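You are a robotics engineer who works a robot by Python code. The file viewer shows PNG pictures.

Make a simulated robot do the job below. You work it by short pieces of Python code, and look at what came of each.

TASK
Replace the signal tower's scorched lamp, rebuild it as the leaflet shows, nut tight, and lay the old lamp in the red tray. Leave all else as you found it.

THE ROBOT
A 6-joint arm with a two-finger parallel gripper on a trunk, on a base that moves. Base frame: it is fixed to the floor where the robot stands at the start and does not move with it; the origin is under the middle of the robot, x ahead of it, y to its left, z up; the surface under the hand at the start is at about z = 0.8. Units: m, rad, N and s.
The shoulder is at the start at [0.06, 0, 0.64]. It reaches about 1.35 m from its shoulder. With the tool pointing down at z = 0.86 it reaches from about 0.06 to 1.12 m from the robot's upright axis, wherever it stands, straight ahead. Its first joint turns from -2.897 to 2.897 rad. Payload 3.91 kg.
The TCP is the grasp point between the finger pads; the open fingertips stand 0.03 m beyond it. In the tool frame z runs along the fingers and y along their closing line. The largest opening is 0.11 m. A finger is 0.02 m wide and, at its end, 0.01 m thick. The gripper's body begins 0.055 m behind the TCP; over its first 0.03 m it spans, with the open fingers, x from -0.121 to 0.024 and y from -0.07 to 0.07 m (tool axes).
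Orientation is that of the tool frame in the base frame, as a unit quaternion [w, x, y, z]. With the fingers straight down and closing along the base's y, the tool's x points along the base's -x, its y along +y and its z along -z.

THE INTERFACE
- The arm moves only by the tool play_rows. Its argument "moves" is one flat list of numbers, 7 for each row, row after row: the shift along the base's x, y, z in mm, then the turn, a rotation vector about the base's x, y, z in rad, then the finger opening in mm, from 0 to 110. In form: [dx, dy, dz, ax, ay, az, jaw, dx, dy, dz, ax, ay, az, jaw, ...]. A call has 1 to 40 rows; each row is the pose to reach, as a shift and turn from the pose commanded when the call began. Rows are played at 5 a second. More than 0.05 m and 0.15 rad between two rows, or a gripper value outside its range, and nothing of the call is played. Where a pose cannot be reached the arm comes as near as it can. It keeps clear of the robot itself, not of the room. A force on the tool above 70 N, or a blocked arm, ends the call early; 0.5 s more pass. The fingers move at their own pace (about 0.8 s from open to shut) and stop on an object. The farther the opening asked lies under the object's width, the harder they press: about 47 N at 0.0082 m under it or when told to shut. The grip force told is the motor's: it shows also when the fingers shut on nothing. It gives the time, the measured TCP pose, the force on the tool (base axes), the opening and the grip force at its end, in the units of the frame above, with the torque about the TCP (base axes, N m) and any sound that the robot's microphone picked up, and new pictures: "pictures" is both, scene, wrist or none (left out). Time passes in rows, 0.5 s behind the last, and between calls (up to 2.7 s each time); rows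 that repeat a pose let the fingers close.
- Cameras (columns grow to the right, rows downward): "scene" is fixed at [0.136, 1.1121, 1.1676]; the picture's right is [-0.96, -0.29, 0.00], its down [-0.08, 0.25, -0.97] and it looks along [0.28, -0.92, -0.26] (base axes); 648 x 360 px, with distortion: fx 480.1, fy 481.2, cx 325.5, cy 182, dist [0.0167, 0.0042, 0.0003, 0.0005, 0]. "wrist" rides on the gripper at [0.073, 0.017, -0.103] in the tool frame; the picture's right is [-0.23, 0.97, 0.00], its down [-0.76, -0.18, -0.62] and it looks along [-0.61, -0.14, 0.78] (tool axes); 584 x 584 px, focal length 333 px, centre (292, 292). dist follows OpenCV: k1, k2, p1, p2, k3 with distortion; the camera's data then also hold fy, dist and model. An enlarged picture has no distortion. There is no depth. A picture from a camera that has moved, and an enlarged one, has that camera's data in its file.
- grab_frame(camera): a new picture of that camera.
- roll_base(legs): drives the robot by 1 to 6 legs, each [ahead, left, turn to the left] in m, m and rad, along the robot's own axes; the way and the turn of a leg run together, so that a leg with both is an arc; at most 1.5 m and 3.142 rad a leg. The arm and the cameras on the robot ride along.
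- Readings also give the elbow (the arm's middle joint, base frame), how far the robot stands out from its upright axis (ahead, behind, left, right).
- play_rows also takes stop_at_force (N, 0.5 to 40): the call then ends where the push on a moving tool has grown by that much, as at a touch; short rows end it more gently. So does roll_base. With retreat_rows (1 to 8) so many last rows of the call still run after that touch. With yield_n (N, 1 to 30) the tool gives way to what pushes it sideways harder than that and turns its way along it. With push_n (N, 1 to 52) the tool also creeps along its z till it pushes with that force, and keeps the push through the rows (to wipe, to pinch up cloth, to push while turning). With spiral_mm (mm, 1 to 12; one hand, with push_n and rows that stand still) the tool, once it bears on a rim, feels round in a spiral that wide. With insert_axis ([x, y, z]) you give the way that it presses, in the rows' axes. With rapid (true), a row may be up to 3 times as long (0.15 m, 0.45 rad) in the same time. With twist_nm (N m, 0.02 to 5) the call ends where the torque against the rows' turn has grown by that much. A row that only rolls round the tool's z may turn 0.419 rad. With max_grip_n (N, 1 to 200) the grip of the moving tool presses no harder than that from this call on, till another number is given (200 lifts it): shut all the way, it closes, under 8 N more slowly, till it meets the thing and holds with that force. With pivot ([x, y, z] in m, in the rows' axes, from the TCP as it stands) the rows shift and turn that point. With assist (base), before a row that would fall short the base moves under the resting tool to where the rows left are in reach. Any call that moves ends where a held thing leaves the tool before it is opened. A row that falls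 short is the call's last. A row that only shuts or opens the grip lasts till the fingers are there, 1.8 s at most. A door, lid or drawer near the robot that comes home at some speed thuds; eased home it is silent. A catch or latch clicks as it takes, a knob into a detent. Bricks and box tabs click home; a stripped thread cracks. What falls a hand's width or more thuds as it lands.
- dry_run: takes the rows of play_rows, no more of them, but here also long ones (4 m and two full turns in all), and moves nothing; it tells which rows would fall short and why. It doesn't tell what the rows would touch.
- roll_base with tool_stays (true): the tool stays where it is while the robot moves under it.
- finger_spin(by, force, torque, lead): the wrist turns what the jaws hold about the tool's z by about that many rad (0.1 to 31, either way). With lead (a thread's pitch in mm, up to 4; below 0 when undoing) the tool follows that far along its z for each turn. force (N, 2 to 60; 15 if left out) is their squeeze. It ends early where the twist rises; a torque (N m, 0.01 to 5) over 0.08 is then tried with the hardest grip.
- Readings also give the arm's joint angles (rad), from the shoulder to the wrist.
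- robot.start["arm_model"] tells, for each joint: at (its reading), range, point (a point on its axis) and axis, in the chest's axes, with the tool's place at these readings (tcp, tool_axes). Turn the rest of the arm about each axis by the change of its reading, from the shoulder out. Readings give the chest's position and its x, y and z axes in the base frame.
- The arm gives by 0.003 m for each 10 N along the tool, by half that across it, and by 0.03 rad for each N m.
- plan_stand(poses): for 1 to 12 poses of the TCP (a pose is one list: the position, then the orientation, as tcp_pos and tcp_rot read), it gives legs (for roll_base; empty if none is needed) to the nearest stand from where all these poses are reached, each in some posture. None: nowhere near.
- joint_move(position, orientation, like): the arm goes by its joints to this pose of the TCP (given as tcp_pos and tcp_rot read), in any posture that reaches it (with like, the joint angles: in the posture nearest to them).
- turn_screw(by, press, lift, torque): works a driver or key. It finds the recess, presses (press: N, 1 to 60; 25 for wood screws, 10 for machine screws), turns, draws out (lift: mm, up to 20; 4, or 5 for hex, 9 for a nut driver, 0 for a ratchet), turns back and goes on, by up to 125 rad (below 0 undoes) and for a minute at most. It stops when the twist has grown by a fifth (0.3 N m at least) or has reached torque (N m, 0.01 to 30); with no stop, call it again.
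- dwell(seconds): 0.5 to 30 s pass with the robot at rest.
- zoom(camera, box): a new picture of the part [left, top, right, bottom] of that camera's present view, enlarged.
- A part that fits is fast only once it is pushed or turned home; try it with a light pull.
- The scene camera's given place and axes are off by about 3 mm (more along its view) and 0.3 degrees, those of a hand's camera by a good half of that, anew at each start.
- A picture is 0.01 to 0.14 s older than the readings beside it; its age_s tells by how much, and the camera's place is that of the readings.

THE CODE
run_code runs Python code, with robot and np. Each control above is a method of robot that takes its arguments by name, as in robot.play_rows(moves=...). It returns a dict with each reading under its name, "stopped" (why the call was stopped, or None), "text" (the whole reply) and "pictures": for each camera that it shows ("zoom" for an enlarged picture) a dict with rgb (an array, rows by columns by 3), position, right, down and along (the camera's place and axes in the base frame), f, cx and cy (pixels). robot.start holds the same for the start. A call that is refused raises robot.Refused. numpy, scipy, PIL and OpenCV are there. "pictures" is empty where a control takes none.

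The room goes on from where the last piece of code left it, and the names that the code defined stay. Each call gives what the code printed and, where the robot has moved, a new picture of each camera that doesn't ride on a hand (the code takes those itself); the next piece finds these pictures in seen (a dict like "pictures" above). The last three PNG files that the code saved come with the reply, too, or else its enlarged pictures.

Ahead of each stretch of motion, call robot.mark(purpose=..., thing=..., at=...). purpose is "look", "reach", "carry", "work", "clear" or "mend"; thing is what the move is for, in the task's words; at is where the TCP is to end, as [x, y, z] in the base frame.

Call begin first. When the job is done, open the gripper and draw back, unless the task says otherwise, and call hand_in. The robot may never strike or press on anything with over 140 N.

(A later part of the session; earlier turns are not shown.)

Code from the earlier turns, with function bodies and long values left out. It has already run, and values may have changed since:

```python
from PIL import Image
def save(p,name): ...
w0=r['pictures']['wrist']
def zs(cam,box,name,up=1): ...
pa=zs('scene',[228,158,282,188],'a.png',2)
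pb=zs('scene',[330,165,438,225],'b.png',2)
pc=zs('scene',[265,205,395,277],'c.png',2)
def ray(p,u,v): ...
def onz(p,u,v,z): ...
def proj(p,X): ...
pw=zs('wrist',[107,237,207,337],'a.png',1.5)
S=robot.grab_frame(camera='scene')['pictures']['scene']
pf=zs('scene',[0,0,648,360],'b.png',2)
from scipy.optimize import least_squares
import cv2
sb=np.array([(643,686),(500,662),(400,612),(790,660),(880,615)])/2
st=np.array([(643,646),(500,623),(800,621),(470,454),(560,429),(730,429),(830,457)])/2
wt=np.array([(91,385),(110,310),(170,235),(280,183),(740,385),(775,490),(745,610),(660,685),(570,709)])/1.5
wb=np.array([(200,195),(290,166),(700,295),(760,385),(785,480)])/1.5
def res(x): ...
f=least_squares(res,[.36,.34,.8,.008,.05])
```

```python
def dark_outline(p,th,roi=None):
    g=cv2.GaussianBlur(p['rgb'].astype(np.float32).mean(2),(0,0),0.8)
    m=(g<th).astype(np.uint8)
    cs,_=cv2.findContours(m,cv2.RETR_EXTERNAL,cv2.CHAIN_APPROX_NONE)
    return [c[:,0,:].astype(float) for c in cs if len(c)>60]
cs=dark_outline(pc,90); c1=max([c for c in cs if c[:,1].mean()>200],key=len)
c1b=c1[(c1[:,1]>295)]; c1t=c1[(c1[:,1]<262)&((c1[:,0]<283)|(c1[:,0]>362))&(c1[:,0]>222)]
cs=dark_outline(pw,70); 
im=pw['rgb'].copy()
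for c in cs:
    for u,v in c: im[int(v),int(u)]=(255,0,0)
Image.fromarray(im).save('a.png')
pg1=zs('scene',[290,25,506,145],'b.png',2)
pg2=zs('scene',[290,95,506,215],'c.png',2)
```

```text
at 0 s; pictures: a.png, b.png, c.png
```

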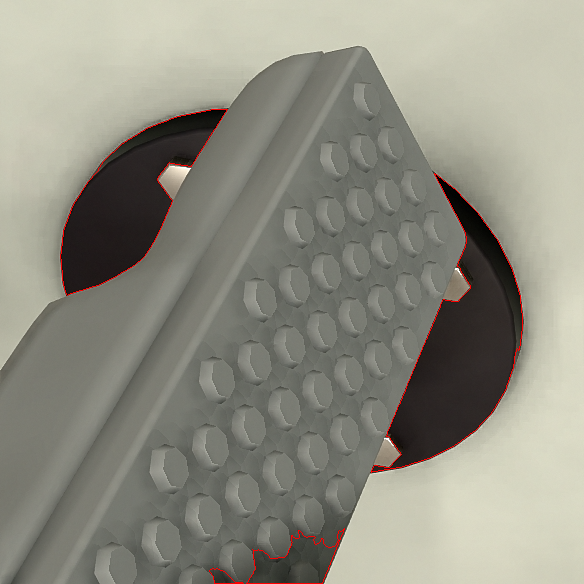

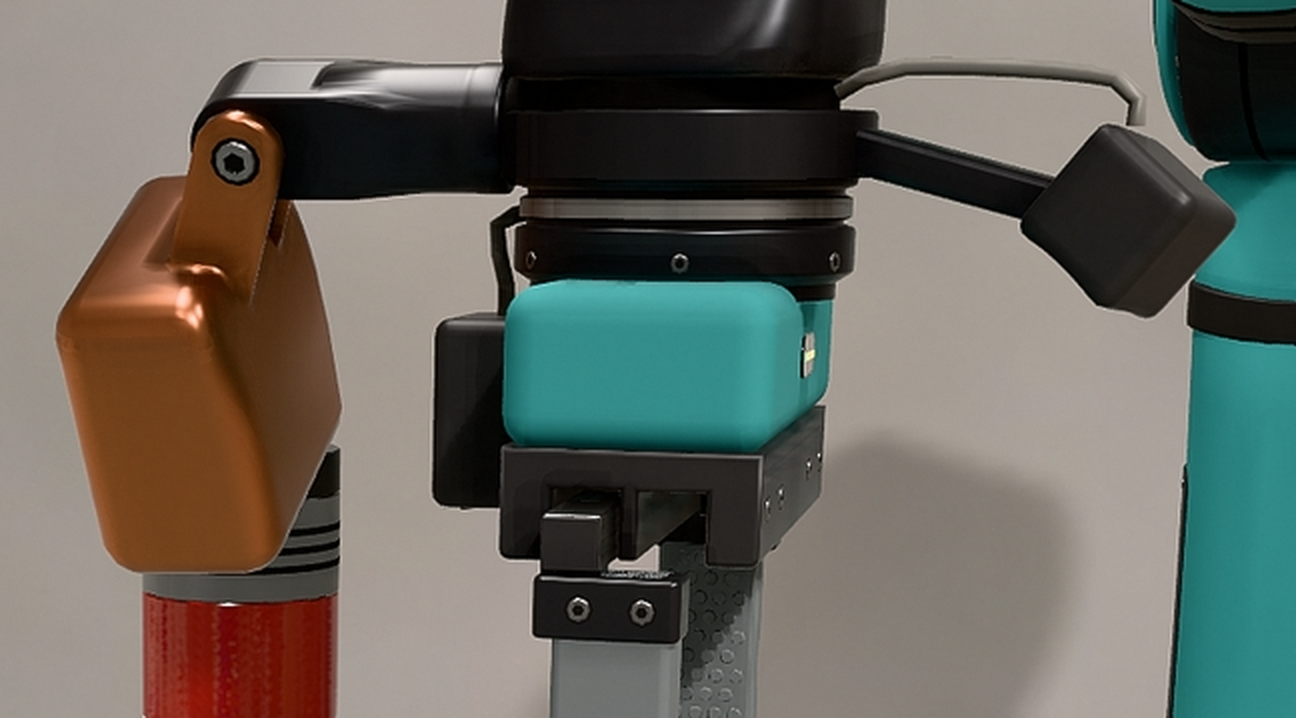

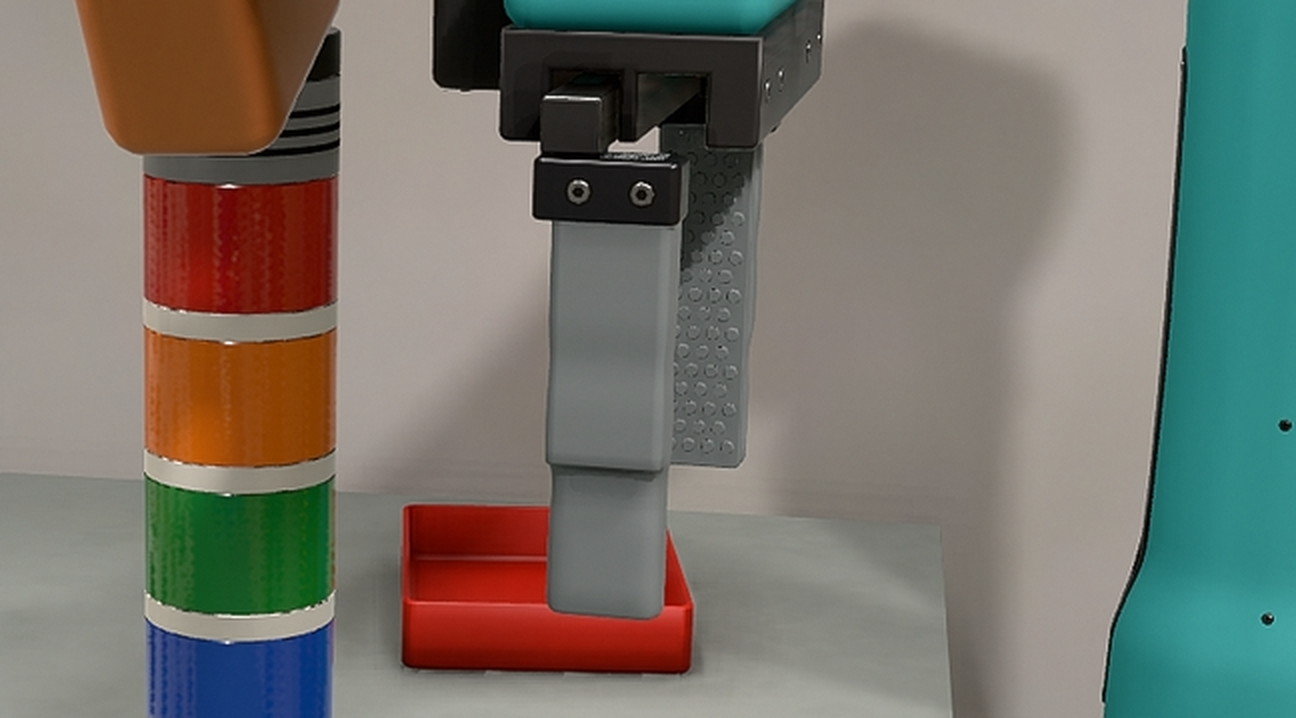

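```python
from scipy.spatial.transform import Rotation as Rot
def qR(q): return Rot.from_quat([q[1],q[2],q[3],q[0]])
T0=np.array(robot.start['tcp_pos']); R0=qR(robot.start['tcp_rot'])
def intool(p,u,v,y,T=T0,R=R0):
    o=R.inv().apply(np.array(p['position'])-T); d=R.inv().apply(ray(p,u,v))
    return o+d*(y-o[1])/d[1]
for w in (0.04,0.045,0.05,0.055,0.06,0.065):
    print(w,intool(pg1,272/2,565/2,w).round(4),intool(pg1,342/2,418/2,-w).round(4),intool(pg1,108/2,565/2,w).round(4),intool(pg1,56/2,325/2,w).round(4))
print('cam',[intool(pg1,u/2,v/2,0.02).round(4) for u,v in ((1020,235),(1110,125),(1237,215),(1150,318))])
print('cable',[intool(pg1,u/2,v/2,0.017).round(4) for u,v in ((1140,95),(1100,70))])
print('finger near',[intool(pg2,u/2,v/2,0.06).round(4) for u,v in ((549,610),(663,617),(552,222),(672,225))])
print('finger far',[intool(pg2,u/2,v/2,-0.055).round(4) for u,v in ((742,467),(755,150))])
print('rail',[intool(pg2,u/2,v/2,0.055).round(4) for u,v in ((502,138),(758,148))],intool(pg2,822/2,80/2,-0.055))
# flange fit
cw=np.vstack(cs)
def sel(c,fn): return np.array([q for q in c if fn(*q)])[::8]
wbot=sel(cw,lambda u,v:(v<150 and 115<u<220 and v<150-(u-115)*0.25) or (u>470 and 190<v<320 and u>480))
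wtop=sel(cw,lambda u,v:(u<85 and 195<v<288 and u<80) or (u>410 and v>370 and v>370+ (500-u)*0.6))
def res(x):
    cx,cy,z0,h,R=x; o=[]
    for p,pts,z in ((pc,c1b[::8],z0),(pc,c1t[::6],z0+h),(pw,wtop,z0+h),(pw,wbot,z0)):
        for u,v in pts:
            q=onz(p,u+.5,v+.5,z); o.append(np.hypot(q[0]-cx,q[1]-cy)-R)
    return np.array(o)*1000
f=least_squares(res,[.36,.34,.8,.008,.05],loss='soft_l1'); print(f.x,f.fun.round(1))
```

```text
0.04 [-0.0651  0.04   -0.0448] [-0.0723 -0.04   -0.065 ] [-0.0975  0.04   -0.0435] [-0.1073  0.04   -0.0881]
0.045 [-0.0637  0.045  -0.0455] [-0.0736 -0.045  -0.0645] [-0.0958  0.045  -0.0442] [-0.1055  0.045  -0.0884]
0.05 [-0.0623  0.05   -0.0462] [-0.0748 -0.05   -0.0641] [-0.0941  0.05   -0.0449] [-0.1037  0.05   -0.0887]
0.055 [-0.0609  0.055  -0.0469] [-0.0761 -0.055  -0.0636] [-0.0924  0.055  -0.0457] [-0.1019  0.055  -0.089 ]
0.06 [-0.0595  0.06   -0.0476] [-0.0774 -0.06   -0.0632] [-0.0906  0.06   -0.0464] [-0.1001  0.06   -0.0893]
0.065 [-0.0581  0.065  -0.0483] [-0.0786 -0.065  -0.0627] [-0.0889  0.065  -0.0471] [-0.0983  0.065  -0.0896]
cam [array([ 0.0652,  0.02  , -0.1051]), array([ 0.0788,  0.02  , -0.1237]), array([ 0.1009,  0.02  , -0.1087]), array([ 0.088 ,  0.02  , -0.0913])]
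cable [array([ 0.0834,  0.017 , -0.1287]), array([ 0.0765,  0.017 , -0.1328])]
finger near [array([-0.0067,  0.06  ,  0.035 ]), array([0.0141, 0.06  , 0.0345]), array([-0.0083,  0.06  , -0.0363]), array([ 0.0127,  0.06  , -0.0368])]
finger far [array([ 0.0145, -0.055 ,  0.0344]), array([ 0.014 , -0.055 , -0.0346])]
rail [array([-0.0186,  0.055 , -0.0501]), array([ 0.0264,  0.055 , -0.0501])] [ 0.02709553 -0.055      -0.04967973]
[0.36740083 0.33327586 0.79611783 0.00774303 0.0494742 ] [-1.9 -1.8 -1.5 -1.7 -1.3 -1.6 -1.  -1.3 -0.7 -0.6 -1.  -0.4 -0.4 -0.3
  0.1 -0.2  0.4  0.4  0.6  1.   0.7  1.3  1.4  0.9  1.3  1.1  1.2  1.5
  1.5  1.7  2.2  2.   2.4  2.5  2.5 -2.  -2.2 -1.5 -1.5 -2.3 -2.  -2.5
 -1.9 -2.1 -2.7  1.8  1.9  1.8  1.6  1.2  1.2  0.9  0.9  0.4  0.9  0.8
  0.1  0.3 -0.1 -0.4  0.3  0.2  6.8  6.7  6.5  6.4  6.1  6.   5.7  5.3
  5.1  4.5  4.2  3.7  3.3  3.1  2.7  2.2 -1.6 -1.1 -0.8 -0.4 -0.   0.2
  0.6  1.1  1.2  1.5  2.1  0.7  0.2 -0.2 -0.2 -0.8 -1.1 -1.5 -1.7 -2.1
 -2.4 -2.6 -3.  -3.4 -5.9 -5.8 -5.7 -5.4 -5.2 -5.1 -4.9 -4.6 -4.2 -4.1
 -3.8 -3.4 -9.4 -5.9]
at 0 s; pictures: none, as the robot has not moved
```

```python
AX=np.array([0.3674,0.3333])
def oncyl(p,u,v,R,ax=None):
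    ax=AX if ax is None else ax
    o=np.array(p['position']); d=ray(p,u,v); a=d[:2]@d[:2]; b=2*(o[:2]-ax)@d[:2]; c=(o[:2]-ax)@(o[:2]-ax)-R*R
    t=(-b-np.sqrt(max(b*b-4*a*c,0)))/(2*a); return o+t*d
def onplane(p,u,v,ax=None):
    ax=AX if ax is None else ax
    o=np.array(p['position']); d=ray(p,u,v); n=ax-o[:2]; n=n/np.linalg.norm(n)
    t=((ax-o[:2])@n)/(d[:2]@n); q=o+t*d
    return ((q[:2]-ax)@np.array([n[1],-n[0]]), q[2])
p1=zs('scene',[275,95,383,155],'a.png',2)
p2=zs('scene',[275,150,383,210],'b.png',2)
print('edges',onplane(p1,464/2,480/2),onplane(p1,852/2,480/2),onplane(p2,468/2,440/2),onplane(p2,846/2,440/2),onplane(pc,490/2,240/2),onplane(pc,798/2,240/2))
for p,u,vs in ((p1,658,(370,627,683)),(p2,656,(26,275,329,572,624)),(pc,644,(170,211,330))):
    print([round(oncyl(p,u/2,v/2,0.0275)[2],4) for v in vs])
print([onplane(p1,857/2,v/2) for v in (60,147,348)])
print(np.array(proj(pf,[0.367,0.333,1.1]))*2)
for nm,(u,v) in dict(tl=(90,265),tr=(375,205)).items():
    for z in (1.0,1.02,1.04): print(nm,onz(pf,u/2,v/2,z).round(3))
```

```text
edges (np.float64(-0.025220393100424867), np.float64(1.030270948338643)) (np.float64(0.02999830462547602), np.float64(1.030328307597542)) (np.float64(-0.02522535180656153), np.float64(0.9388528341679105)) (np.float64(0.030137957888506157), np.float64(0.9389486269311151)) (np.float64(-0.025493701422338914), np.float64(0.859971128468737)) (np.float64(0.0301274458017026), np.float64(0.8601005543370103))
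[np.float64(1.0501), np.float64(1.0144), np.float64(1.0065)]
[np.float64(1.0063), np.float64(0.9707), np.float64(0.9629), np.float64(0.9271), np.float64(0.9193)]
[np.float64(0.8834), np.float64(0.8758), np.float64(0.8536)]
[(np.float64(0.030036767488490844), np.float64(1.089514265548471)), (np.float64(0.030174043296914747), np.float64(1.0774386257550592)), (np.float64(0.0304953556731873), np.float64(1.0491739769317827))]
[657.9576886  186.47498714]
tl [1.006 0.311 1.   ]
tl [0.902 0.406 1.02 ]
tl [0.798 0.502 1.04 ]
tr [ 1.061 -0.323  1.   ]
tr [ 0.951 -0.152  1.02 ]
tr [0.84  0.019 1.04 ]
at 0 s; pictures: a.png, b.png
```

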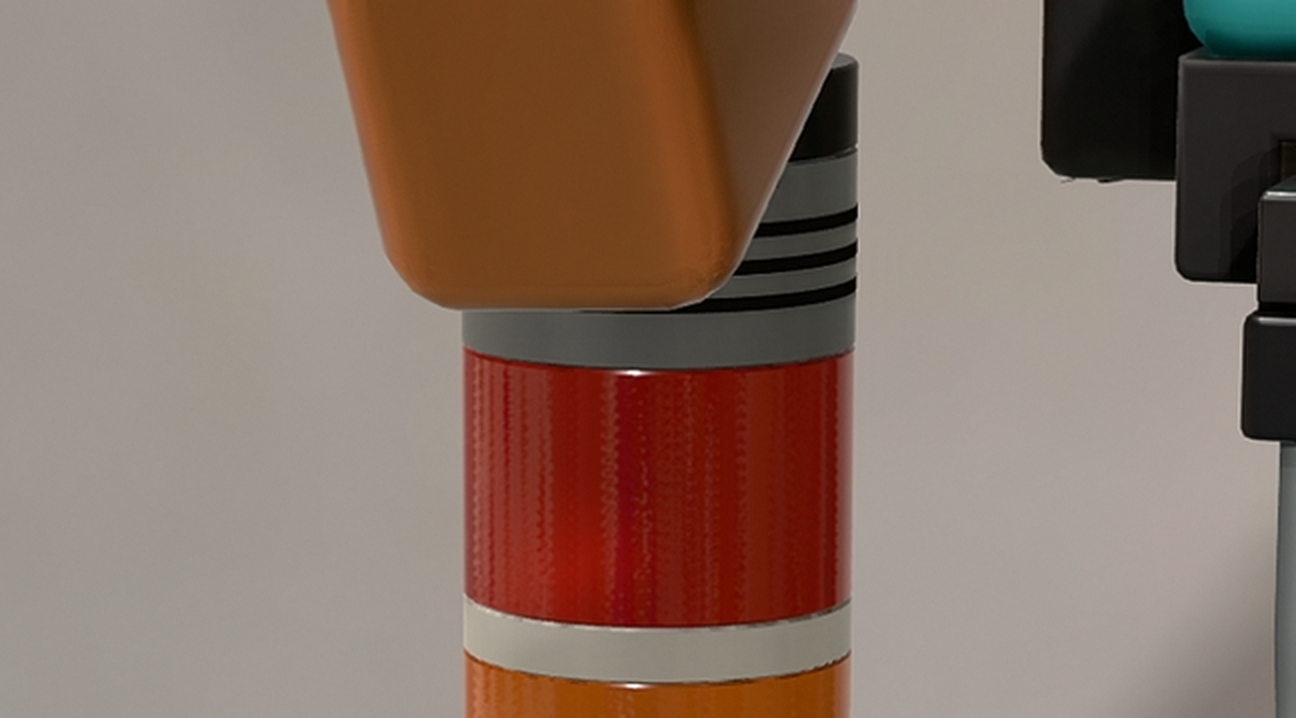

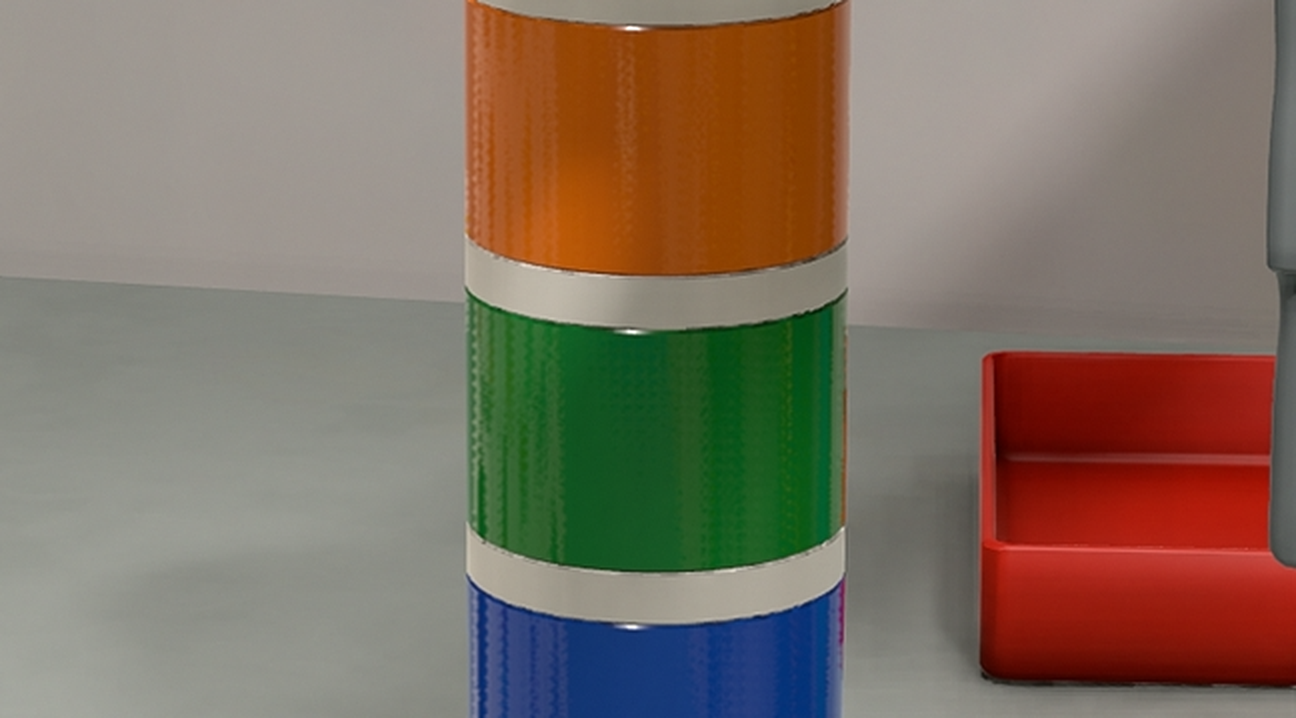

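```python
from scipy.spatial.transform import Slerp
from scipy.interpolate import CubicSpline, PchipInterpolator
ST={'r':robot.start,'jaw':110.}
LOG=[]
def pose():
    r=ST['r']; return np.array(r['tcp_pos'],float),qR(r['tcp_rot'])
def ori(az,tilt):
    # tool x heads to azimuth az (deg); fingers lean by tilt (deg) from straight down toward az
    a,t=np.radians(az),np.radians(tilt); h=np.array([np.cos(a),np.sin(a),0]); up=np.array([0,0,1.])
    z=h*np.sin(t)-up*np.cos(t); x=h*np.cos(t)+up*np.sin(t); return Rot.from_matrix(np.c_[x,np.cross(z,x),z])
def show(r):
    ST['r']=r; LOG.append(r)
    P,R=pose(); M=R.as_matrix()
    print('t',r['time'],'tcp',P,'az %.2f tilt %.2f roll %.2f'%(np.degrees(np.arctan2(M[1,0],M[0,0])),np.degrees(np.arctan2(M[2,0],np.hypot(M[0,0],M[1,0]))),np.degrees(np.arcsin(M[2,1]))),
      'F',r['contact_force'],'T',r['ft_torque'],'w',r['gripper_width'],'g',r['grip_force'],'stopped',r['stopped']); print('  q',r['joint angles'])
    extra=[l for l in r['text'].split('\n') if not any(l.startswith(k) for k in ('time','tcp_','contact_f','ft_t','gripper_w','grip_f','joint an','elbow','robot x','stands','chest'))]
    if extra: print('  ',extra)
    return r
def rows_from(Ps,Rs,Js,ref=None):
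    P0,R0_=pose() if ref is None else ref; out=[]
    for P,R,j in zip(Ps,Rs,Js):
        out+=list((np.array(P)-P0)*1000)+list((R*R0_.inv()).as_rotvec())+[float(j)]
    return [float(x) for x in out]
def sm(s): s=np.clip(s,0,1); return s*s*(3-2*s)
def play(Ps,Rs,Js,ref=None,**kw):
    r=robot.play_rows(moves=rows_from(Ps,Rs,Js,ref),**kw); ST['jaw']=Js[-1]; return show(r)
def dry(Ps,Rs,Js):
    r=robot.dry_run(moves=rows_from(Ps,Rs,Js)); print(r['text']); return r
def bez(ctrl,s):
    c=[np.array(x,float) for x in ctrl]
    while len(c)>1: c=[a*(1-s)+b*s for a,b in zip(c[:-1],c[1:])]
    return c[0]
N=20; ss=sm(np.arange(1,N+1)/N)
P0,_=pose(); tgt=np.array([0.365,0.336,1.185])
Ps=[bez([P0,P0+[0.01,-0.01,0.14],[0.29,0.45,1.20],tgt],s) for s in ss]
Rs=[ori(180+105*s,0) for s in ss]; Js=[110-60*s for s in ss]
dry(Ps,Rs,Js)
robot.mark(purpose='reach',thing='nut',at=[0.365,0.336,1.135])
r=play(Ps,Rs,Js,pictures='both')
w1=r['pictures']['wrist']; save(w1,'a.png'); pose1=pose()
s1=zs('scene',[222,0,438,120],'b.png',2)
s1b=zs('scene',[276,55,384,115],'c.png',2)
```

```text
every row is in reach
t 5.4 tcp [0.3642 0.3353 1.1857] az -75.21 tilt 0.03 roll 0.41 F [-0.3, -0.2, -0.6] T [-0.01, -0.02, 0.0] w 0.0501 g 0.0 stopped None
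  q [-0.836, -0.202, 0.0, 1.559, 0.002, 1.791, -0.993]
   ["joints allow a turn about the tool's z of: [3.84, -1.745]"]
at 5 s; pictures: scene, a.png, b.png, c.png
```

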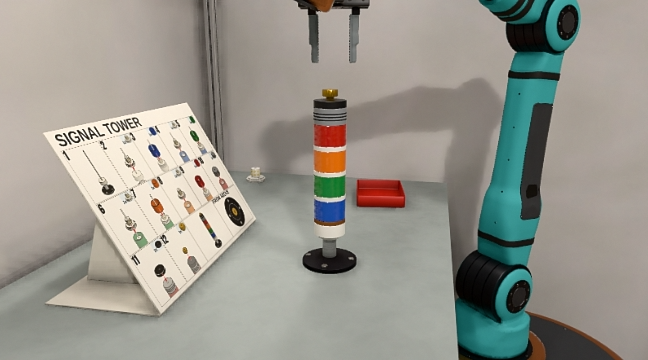

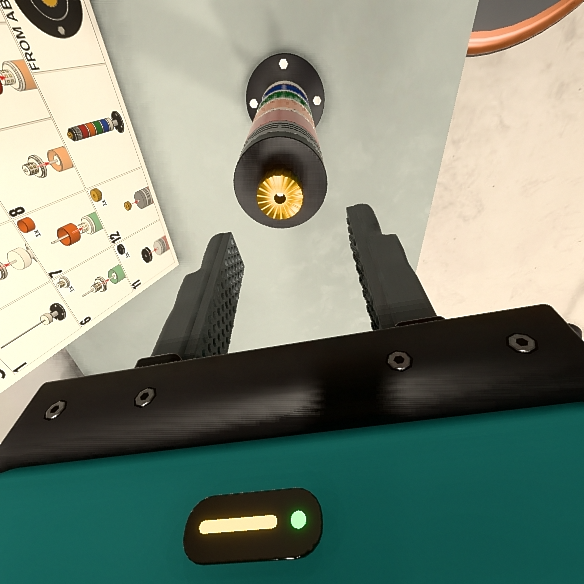

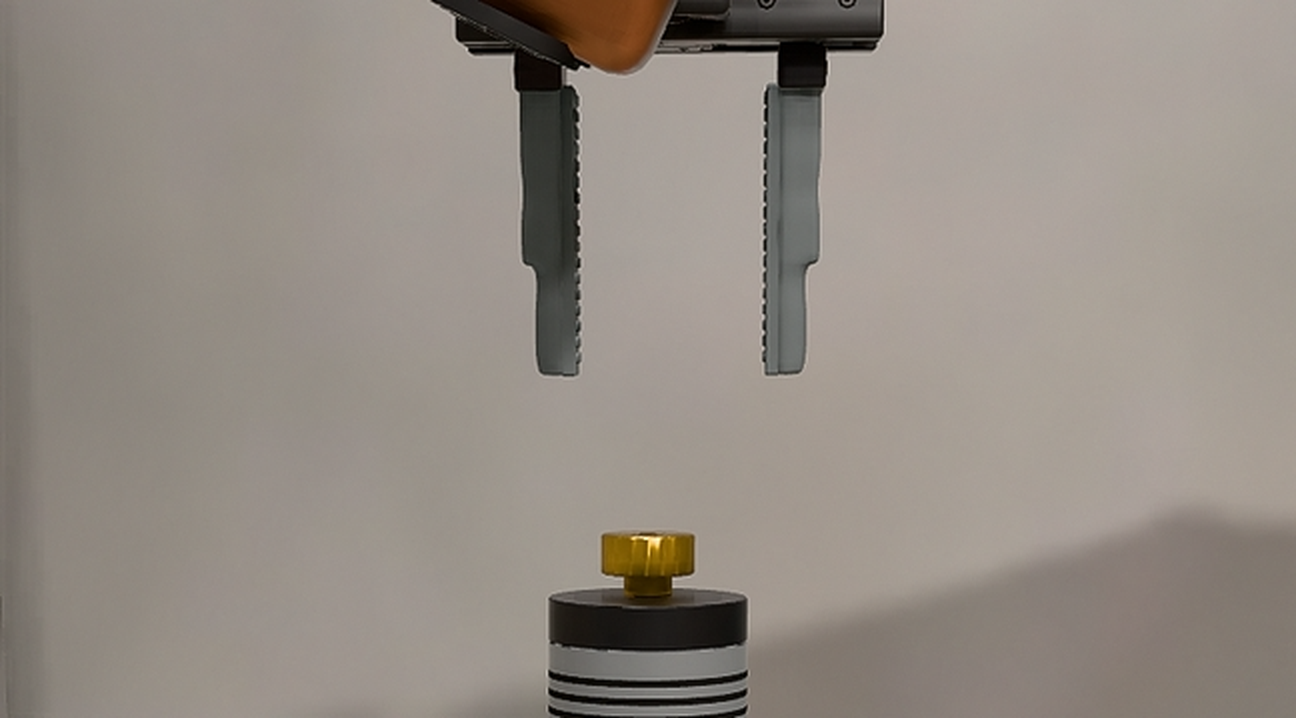

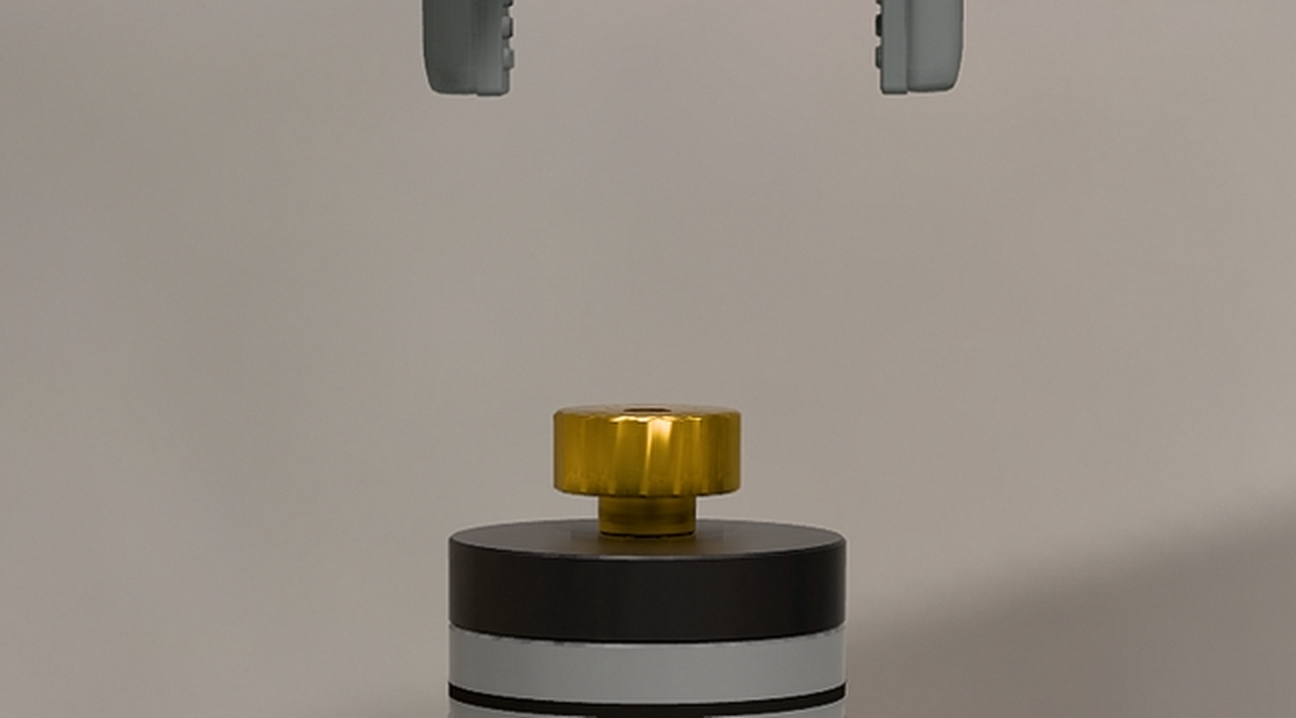

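```python
w1a=zs('wrist',[232,140,330,238],'a.png',1.5)
w1b=zs('wrist',[237,42,335,140],'b.png',1.5)
w1c=zs('wrist',[195,150,395,350],'c.png',1.5)
```

```text
at 5 s; pictures: a.png, b.png, c.png
```

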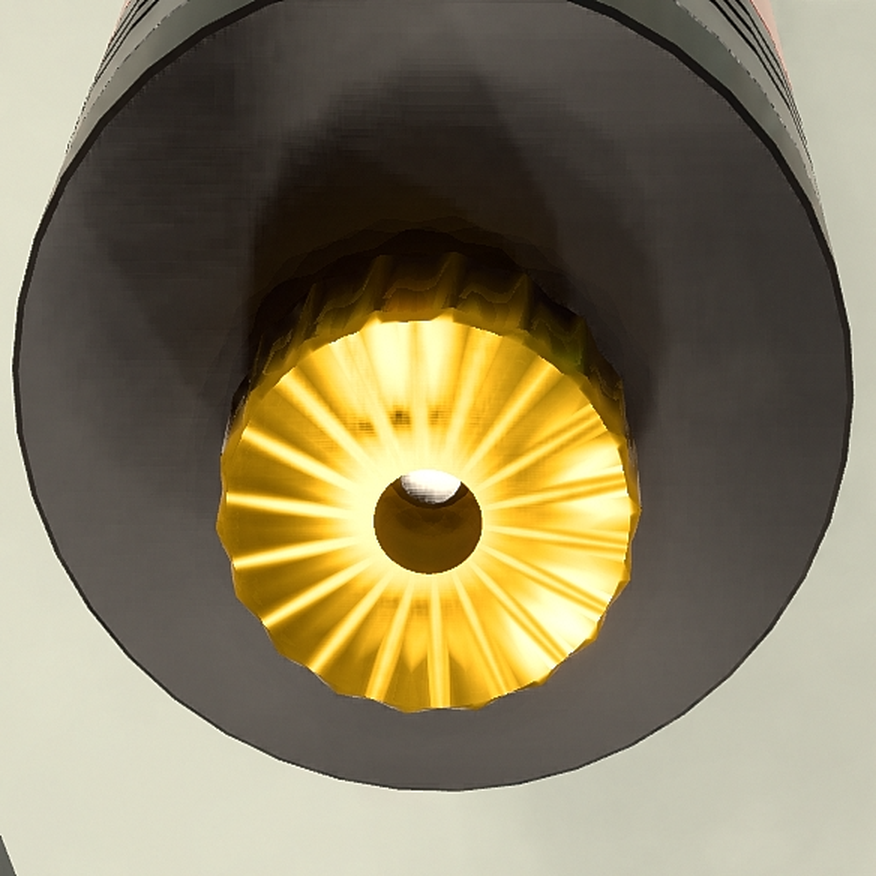

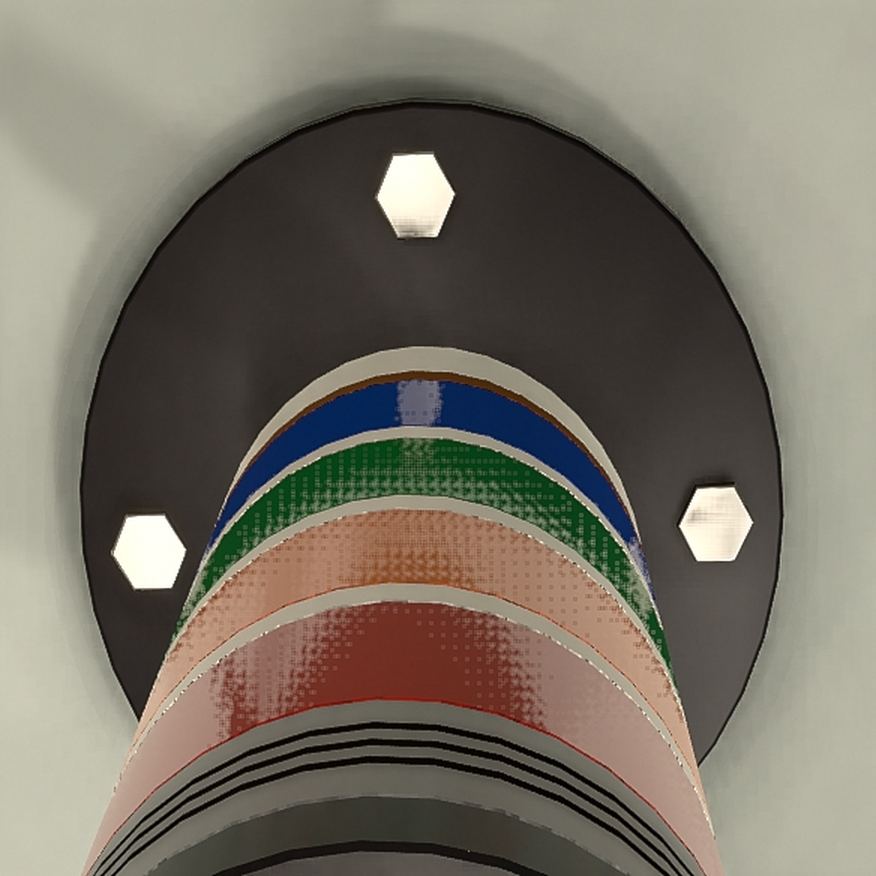

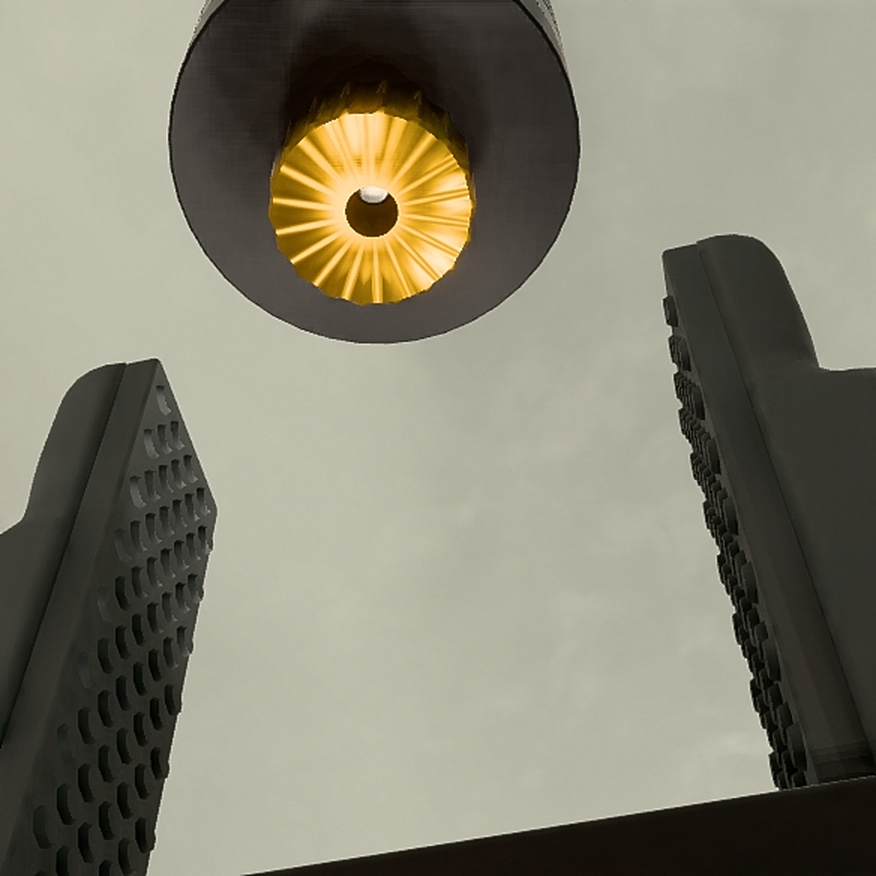

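```python
CAL={'scene':np.zeros(6),'wrist':np.zeros(6)}
def iscene(p): return np.linalg.norm(np.array(p['position'])-[0.136,1.1121,1.1676])<1e-3
def cc(p,cal=None):
    cal=CAL if cal is None else cal
    d=cal['scene' if iscene(p) else 'wrist']
    M=np.c_[p['right'],p['down'],p['along']]; U,_,Vt=np.linalg.svd(M); M=U@Vt
    M2=M@Rot.from_rotvec(d[3:]).as_matrix()
    q=dict(p); q['position']=np.array(p['position'])+M@d[:3]; q['right'],q['down'],q['along']=M2.T; return q
pose0=(T0,R0)
OBS=[] # (picture, u, v, function(params)->point, sigma in px)
def fing(ps,sx,sy,w): return lambda m: ps[0]+ps[1].apply([sx*m['a'],sy*(w/2+m['b']),m['c']])
def bolt(k): return lambda m: np.array([m['x']+m['rb']*np.cos(m['phi']+k*np.pi/2),m['y']+m['rb']*np.sin(m['phi']+k*np.pi/2),m['zb']])
def axp(key): return lambda m: np.array([m['x'],m['y'],m[key]])
OBS+=[(pc,432/2,488/2,bolt(0),1),(pc,595/2,598/2,bolt(1),1),(pc,857/2,526/2,bolt(2),1)]
OBS+=[(w1b,149/1.5,551/1.5,bolt(0),1),(w1b,716/1.5,522/1.5,bolt(2),1),(w1b,416/1.5,195/1.5,bolt(3),1)]
OBS+=[(w1a,428/1.5,521/1.5,axp('znut'),1.5),(s1b,648/2,410/2,axp('znut'),1)]
OBS+=[(w1c,158/1.5,357/1.5,fing(pose1,1,-1,.0501),1.5),(w1c,217/1.5,512/1.5,fing(pose1,-1,-1,.0501),2),(w1c,662/1.5,250/1.5,fing(pose1,1,1,.0501),1.5)]
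OBS+=[(pw,545/1.5,66/1.5,fing(pose0,1,-1,.11),3),(pw,700/1.5,360/1.5,fing(pose0,-1,-1,.11),4),(w0,419,192.5,fing(pose0,1,1,.11),1),(w0,419,232,fing(pose0,-1,1,.11),1.5)]
OBS+=[(s1b,508/2,95/2,fing(pose1,-1,-1,.0501),1.5),(s1b,882/2,94/2,fing(pose1,-1,1,.0501),1.5),(pg2,744/2,467/2,fing(pose0,1,-1,.11),1.5)]
CIR=[] # (picture, pts, zkey, Rkey, sigma m)
CIR+=[(pc,c1b[::25]+.5,'z0','Rf',.0007),(pc,c1t[::15]+.5,'z1','Rf',.0007),(pw,wtop[::4]+.5,'z1','Rf',.0007),(pw,wbot[::4]+.5,'z0','Rf',.0007)]
CIR+=[(w1b,np.array([(81,490),(430,99),(783,480),(120,690),(740,710),(200,200),(680,225)])/1.5,'z1','Rf',.0005)]
CIR+=[(w1a,np.array([(14,380),(440,791),(853,390),(130,660),(740,660)])/1.5,'zcap','R',.0002)]
CIR+=[(s1b,np.array([(449,538),(847,538)])/2,'zcap','R',.0002)]
M0=dict(x=.367,y=.333,rb=.038,phi=0.,zb=.81,znut=1.11,a=.01,b=.001,c=.03,z0=.8,z1=.808,Rf=.05,zcap=1.095,R=.028)
PRI=dict(a=(.01,.0004),b=(.001,.0005),c=(.03,.0003))
OBS+=[(s1b,648/2,538/2,axp('zcap'),2)]
def solve(verbose=True):
    global CAL,MM
    keys=list(M0)
    def res(x):
        cal={'scene':x[:6],'wrist':x[6:12]}; m=dict(zip(keys,x[12:])); o=[]
        for p,u,v,fn,s in OBS: o+=list((proj(cc(p,cal),fn(m))-[u,v])/s)
        for p,pts,zk,Rk,s in CIR:
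            q=cc(p,cal)
            for u,v in pts:
                X=onz(q,u,v,m[zk]); o.append((np.hypot(X[0]-m['x'],X[1]-m['y'])-m[Rk])/s)
        o+=list(x[:3]/[.003,.003,.005])+list(x[3:6]/.005)+list(x[6:9]/[.002,.002,.003])+list(x[9:12]/.003)
        for k,(a,s) in PRI.items(): o.append((m[k]-a)/s)
        return np.array(o)
    f=least_squares(res,np.r_[np.zeros(12),[M0[k] for k in keys]],loss='soft_l1',x_scale=.001)
    CAL={'scene':f.x[:6],'wrist':f.x[6:12]}; MM=dict(zip(keys,f.x[12:]))
    sd=np.sqrt(np.diag(np.linalg.inv(f.jac.T@f.jac)))
    if verbose:
        print({k:v.round(4) for k,v in CAL.items()}); print({k:(round(float(v),4),round(float(s),4)) for (k,v),s in zip(MM.items(),sd[12:])}); print(f.fun.round(1))
solve()
```

```text
{'scene': array([-0.0034, -0.0022, -0.0014,  0.004 , -0.0023, -0.0021]), 'wrist': array([-0.0011, -0.0014,  0.0005, -0.0015,  0.002 , -0.0035])}
{'x': (0.3703, 0.0003), 'y': (0.3336, 0.0004), 'rb': (0.0398, 0.0001), 'phi': (0.0759, 0.0034), 'zb': (0.8136, 0.0011), 'znut': (1.1128, 0.0005), 'a': (0.0101, 0.0003), 'b': (0.0008, 0.0003), 'c': (0.03, 0.0003), 'z0': (0.8016, 0.001), 'z1': (0.8094, 0.0011), 'Rf': (0.0495, 0.0002), 'zcap': (1.0951, 0.0006), 'R': (0.0277, 0.0002)}
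[ 0.5  0.  -0.2 -0.4 -0.2  0.7  0.3  0.3  0.1  0.5 -0.5 -0.4 -0.4 -0.2
  0.4 -0.1 -2.3  1.1 -0.8  2.5 -1.2  1.3  3.1 -8.2  3.3 -3.9  3.4 -6.6
  1.9 -1.9 -3.3 -0.1 -0.3 -0.5  0.   0.3  0.1 -0.   0.2 -0.  -0.5 -0.6
  0.3  0.4  0.4  0.4 -0.4 -0.2  0.1 -0.5 -0.2 -0.1  0.1 -0.5 -0.1 -0.2
 -0.4  0.4  0.5  0.6 -0.4 -0.2  0.  -0.1 -0.1  0.  -0.2  0.  -0.2 -0.1
 -0.2 -0.1 -0.1  0.1 -0.1  0.6  0.1  0.9  1.4 -0.3 -0.5 -0.7  0.1  0.
  0.3 -1.3  0.7  0.4 -1.1 -0.7 -0.3  0.8 -0.5 -0.4 -0.6 -0.7  0.2 -0.5
  0.7 -1.2  0.3 -0.5  0. ]
at 5 s; pictures: none, as the robot has not moved
```

```python
def camtool(p,ps):
    return ps[1].inv().apply(np.array(p['position'])-ps[0]).round(4), ps[1].inv().apply(np.array(p['along'])).round(4), ps[1].inv().apply(np.array(p['right'])).round(4)
print(camtool(w0,pose0)); print(camtool(w1,pose1)); print(camtool(w1a,pose1))
for i in range(3):
    g=robot.grab_frame(camera='wrist'); print({k:v for k,v in g.items() if k not in('pictures',)}, g['pictures']['wrist']['position'])
print(r['text'])
print(repr(r['tcp_pos']),repr(r['tcp_rot']))
```

```text
(array([ 0.071 ,  0.0162, -0.1049]), array([-0.6055, -0.1426,  0.783 ]), array([-0.2306,  0.973 , -0.0012]))
(array([ 0.0729,  0.0183, -0.1038]), array([-0.6065, -0.1426,  0.7822]), array([-2.278e-01,  9.736e-01,  9.000e-04]))
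(array([ 0.0729,  0.0183, -0.1038]), array([-0.6065, -0.1426,  0.7822]), array([-2.278e-01,  9.736e-01,  9.000e-04]))
{'stopped': None, 'text': 'taken', 'taken': ''} [0.3658 0.2604 1.2897]
{'stopped': None, 'text': 'taken', 'taken': ''} [0.3658 0.2604 1.2897]
{'stopped': None, 'text': 'taken', 'taken': ''} [0.3658 0.2604 1.2897]
time: 5.4
tcp_pos: [0.3642, 0.3353, 1.1857]
tcp_rot: [0.003, 0.792, -0.61, -0.002]
contact_force: [-0.3, -0.2, -0.6]
ft_torque: [-0.01, -0.02, 0.0]
gripper_width: 0.0501
grip_force: 0.0
joint angles: [-0.836, -0.202, 0.0, 1.559, 0.002, 1.791, -0.993]
elbow: [0.0087, -0.0527, 1.2321]
joints allow a turn about the tool's z of: [3.84, -1.745]
robot x, y, heading: [-0.0004, -0.0046, 0.004]
stands out: [0.429, 0.305, 0.471, 0.305]
chest position: [0.0618, -0.0002, 0.6394]
chest axes: [[1.0, 0.0, -0.0015], [0.0, 1.0, -0.0007], [0.0015, 0.0007, 1.0]]
[0.3642, 0.3353, 1.1857] [0.003, 0.792, -0.61, -0.002]
at 5 s; pictures: none, as the robot has not moved
```

```python
CAMP=np.array([0.0725,0.0171,-0.1039])
_al=np.array([-0.606,-0.1426,0.7826]); _rt=np.array([-0.229,0.9733,0]); _al/=np.linalg.norm(_al); _rt-=_al*(_rt@_al); _rt/=np.linalg.norm(_rt)
CAMR=Rot.from_matrix(np.c_[_rt,np.cross(_al,_rt),_al])
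STOPS={}
def addstop(k,r,w=None,cmd=None):
    ms=[(np.array(r['tcp_pos']),qR(r['tcp_rot']),.001,.002)]
    if w is not None:
        Rc=Rot.from_matrix(np.c_[w['right'],w['down'],w['along']])*CAMR.inv()
        ms.append((np.array(w['position'])-Rc.apply(CAMP),Rc,.001,.002))
    if cmd is not None: ms.append((np.array(cmd[0]),cmd[1],.0008,.003))
    STOPS[k]=dict(ms=ms,P=np.mean([m[0] for m in ms],0),R=Rot.concatenate([m[1] for m in ms]).mean())
    STOPS[k]['est']=(STOPS[k]['P'],STOPS[k]['R'])
def tag(k,*ps):
    for p in ps: p['stop']=k
cmd0=(np.array([0.2168,0.552,1.0506]),ori(180,0))
cmd1=(cmd0[0]+tgt-T0, ori(285,0)*R0.inv()*cmd0[1])
addstop(0,robot.start,w0,cmd0); addstop(1,r,w1,cmd1); tag(0,w0,pw); tag(1,w1,w1a,w1b,w1c)
def cc(p,cal=None,ps=None):
    cal=CAL if cal is None else cal; q=dict(p)
    if iscene(p):
        d=cal['scene']; M=np.c_[p['right'],p['down'],p['along']]; U,_,Vt=np.linalg.svd(M); M=U@Vt
        q['position']=np.array(p['position'])+M@d[:3]; M2=M@Rot.from_rotvec(d[3:]).as_matrix()
    else:
        d=cal['wrist']; P,R=STOPS[p['stop']]['est'] if ps is None else ps[p['stop']]
        q['position']=P+R.apply(CAMP+d[:3]); M2=(R*CAMR*Rot.from_rotvec(d[3:])).as_matrix()
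    q['right'],q['down'],q['along']=M2.T; return q
def ct(p):
    # wrist picture with its camera in the tool frame
    q=dict(p); q['stop']='t'; return cc(q,None,{'t':(np.zeros(3),Rot.identity())})
def fing(k,sx,sy,w): return lambda m: m['ps'][k][0]+m['ps'][k][1].apply([sx*m['a'],sy*(w/2+m['b']),m['c']])
OBS=OBS[:8]+[OBS[-1]]
OBS+=[(w1c,158/1.5,357/1.5,fing(1,1,-1,.0501),1.5),(w1c,217/1.5,512/1.5,fing(1,-1,-1,.0501),2),(w1c,662/1.5,250/1.5,fing(1,1,1,.0501),1.5)]
OBS+=[(pw,545/1.5,66/1.5,fing(0,1,-1,.11),3),(pw,700/1.5,360/1.5,fing(0,-1,-1,.11),4),(w0,419,192.5,fing(0,1,1,.11),1),(w0,419,232,fing(0,-1,1,.11),1.5)]
OBS+=[(s1b,508/2,95/2,fing(1,-1,-1,.0501),1.5),(s1b,882/2,94/2,fing(1,-1,1,.0501),1.5),(pg2,744/2,467/2,fing(0,1,-1,.11),1.5)]
def solve(verbose=True):
    global CAL,MM
    keys=list(M0); sk=list(STOPS); n=12+len(keys)
    def unpack(x):
        cal={'scene':x[:6],'wrist':x[6:12]}; m=dict(zip(keys,x[12:n]))
        m['ps']={k:(STOPS[k]['P']+x[n+6*i:n+6*i+3],Rot.from_rotvec(x[n+6*i+3:n+6*i+6])*STOPS[k]['R']) for i,k in enumerate(sk)}
        return cal,m
    def res(x):
        cal,m=unpack(x); o=[]; cache={}
        def C(p):
            if id(p) not in cache: cache[id(p)]=cc(p,cal,m['ps'])
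            return cache[id(p)]
        for p,u,v,fn,s in OBS: o+=list((proj(C(p),fn(m))-[u,v])/s)
        for p,pts,zk,Rk,s in CIR:
            q=C(p)
            for u,v in pts:
                X=onz(q,u,v,m[zk]); o.append((np.hypot(X[0]-m['x'],X[1]-m['y'])-m[Rk])/s)
        o+=list(x[:3]/[.003,.003,.005])+list(x[3:6]/.005)+list(x[6:9]/.002)+list(x[9:12]/.003)
        for k,(a,s) in PRI.items(): o.append((m[k]-a)/s)
        for k in sk:
            P,R=m['ps'][k]
            for Pm,Rm,sp,sr in STOPS[k]['ms']: o+=list((P-Pm)/sp)+list((R*Rm.inv()).as_rotvec()/sr)
        return np.array(o)
    f=least_squares(res,np.r_[np.zeros(12),[M0[k] for k in keys],np.zeros(6*len(sk))],loss='soft_l1',f_scale=2,x_scale=.001)
    CAL,MM=unpack(f.x)
    for k in sk: STOPS[k]['est']=MM['ps'][k]
    sd=np.sqrt(np.diag(np.linalg.inv(f.jac.T@f.jac)))
    if verbose:
        print({k:v.round(4) for k,v in CAL.items()}); print({k:(round(float(MM[k]),4),round(float(s),4)) for k,s in zip(keys,sd[12:n])}); print(f.fun[:2*len(OBS)].round(1))
        for k in sk: print(k,MM['ps'][k][0].round(4),angs(MM['ps'][k][1]),[((m_[0]-MM['ps'][k][0])*1000).round(1) for m_ in STOPS[k]['ms']])
def angs(R):
    M=R.as_matrix(); return np.degrees([np.arctan2(M[1,0],M[0,0]),np.arctan2(M[2,0],np.hypot(M[0,0],M[1,0])),np.arcsin(M[2,1])]).round(2)
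solve()
P,R=STOPS[1]['est']; print('nut in tool',R.inv().apply(np.array([MM['x'],MM['y'],MM['znut']])-P), angs(cmd1[1]))
AX=np.array([MM['x'],MM['y']])
q=cc(s1b); print([np.round(onplane(q,u/2,v/2),4) for u,v in ((553,412),(742,412),(553,488),(599,532),(696,532),(625,410),(672,410),(449,538),(449,625))])
```

```text
{'scene': array([-0.0039, -0.004 , -0.0022,  0.0015, -0.0018, -0.0019]), 'wrist': array([ 0.001 , -0.0002,  0.0009, -0.0021,  0.0021, -0.0034])}
{'x': (0.3704, 0.0005), 'y': (0.3339, 0.0005), 'rb': (0.0398, 0.0002), 'phi': (0.0757, 0.0035), 'zb': (0.8133, 0.0012), 'znut': (1.1128, 0.0006), 'a': (0.0098, 0.0001), 'b': (0.0007, 0.0002), 'c': (0.03, 0.0003), 'z0': (0.8013, 0.0012), 'z1': (0.8088, 0.0013), 'Rf': (0.0496, 0.0002), 'zcap': (1.0952, 0.0007), 'R': (0.0277, 0.0002)}
[ 0.4 -0.1 -0.1 -0.3 -0.1  0.6  0.4  0.3  0.2  0.5 -0.4 -0.4 -0.4 -0.1
  0.3 -0.   0.  -0.   0.2 -0.1  0.3 -0.2 -0.  -0.   0.   0.1  0.1 -0.1
 -0.3 -0.8 -0.4  0.6 -1.7 -0.1  0.6 -0.3 -0.6 -0.5]
0 [0.2175 0.5524 1.0503] [-1.7993e+02 -3.0000e-02 -7.0000e-02] [array([-0.2,  0.6, -0.8]), array([ 1.2, -0.2,  0.2]), array([-0.7, -0.4,  0.3])]
1 [0.3639 0.3349 1.1857] [-7.515e+01  2.000e-02  3.500e-01] [array([ 0.3,  0.4, -0. ]), array([-0.8, -0.2, -0.1]), array([0.6, 0.1, 0.4])]
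nut in tool [ 0.00257315 -0.00646535  0.07291938] [-75.11   0.     0.11]
[array([-0.0133,  1.1125]), array([0.013 , 1.1125]), array([-0.0133,  1.102 ]), array([-0.0069,  1.096 ]), array([0.0067, 1.096 ]), array([-0.0033,  1.1128]), array([0.0032, 1.1128]), array([-0.0279,  1.0951]), array([-0.0279,  1.083 ])]
at 5 s; pictures: none, as the robot has not moved
```

```python
# EST: my best estimate of the true tool pose; rows are given relative to it
EST=[STOPS[1]['est'][0].copy(),STOPS[1]['est'][1]]
def play(Ps,Rs,Js,**kw):
    r=robot.play_rows(moves=rows_from(Ps,Rs,Js,tuple(EST)),**kw); ST['jaw']=Js[-1]; show(r)
    if r['stopped'] is None: EST[0]=np.array(Ps[-1],float); EST[1]=Rs[-1]
    else: EST[0],EST[1]=pose()
    print('  reading-est mm',((pose()[0]-EST[0])*1000).round(1))
    return r
def dry(Ps,Rs,Js):
    r=robot.dry_run(moves=rows_from(Ps,Rs,Js,tuple(EST))); print(r['text']); return r
def seg(P1,R1,j1,N,ctrl=(),P0=None,R0=None,j0=None):
    P0=EST[0] if P0 is None else P0; R0=EST[1] if R0 is None else R0; j0=ST['jaw'] if j0 is None else j0
    ss=sm(np.arange(1,N+1)/N); sl=Slerp([0,1],Rot.concatenate([R0,R1]))
    return [bez([P0,*ctrl,P1],s) for s in ss],[sl(s) for s in ss],[j0+(j1-j0)*s for s in ss]
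PN=np.array([*AX,1.128])
robot.mark(purpose='reach',thing='nut',at=PN.round(4).tolist())
r=play(*seg(PN,ori(285,0),36,8,ctrl=[[*AX,1.165]]),pictures='wrist')
w2=r['pictures']['wrist']; addstop(2,r,w2,tuple(EST))
w2a=zs('wrist',[215,190,365,340],'a.png',1.5); tag(2,w2,w2a)
s2=zs('scene',[276,55,384,115],'b.png',2)
```

```text
t 7.7 tcp [0.3708 0.3346 1.1266] az -75.21 tilt 0.22 roll -0.46 F [-0.6, -0.1, 0.5] T [-0.04, -0.04, 0.0] w 0.0359 g 0.0 stopped None
  q [-0.827, -0.222, 0.0, 1.684, -0.007, 1.674, -1.002]
   ["joints allow a turn about the tool's z of: [4.014, -1.92]"]
  reading-est mm [ 0.4  0.7 -1.4]
at 8 s; pictures: scene, a.png, b.png
```

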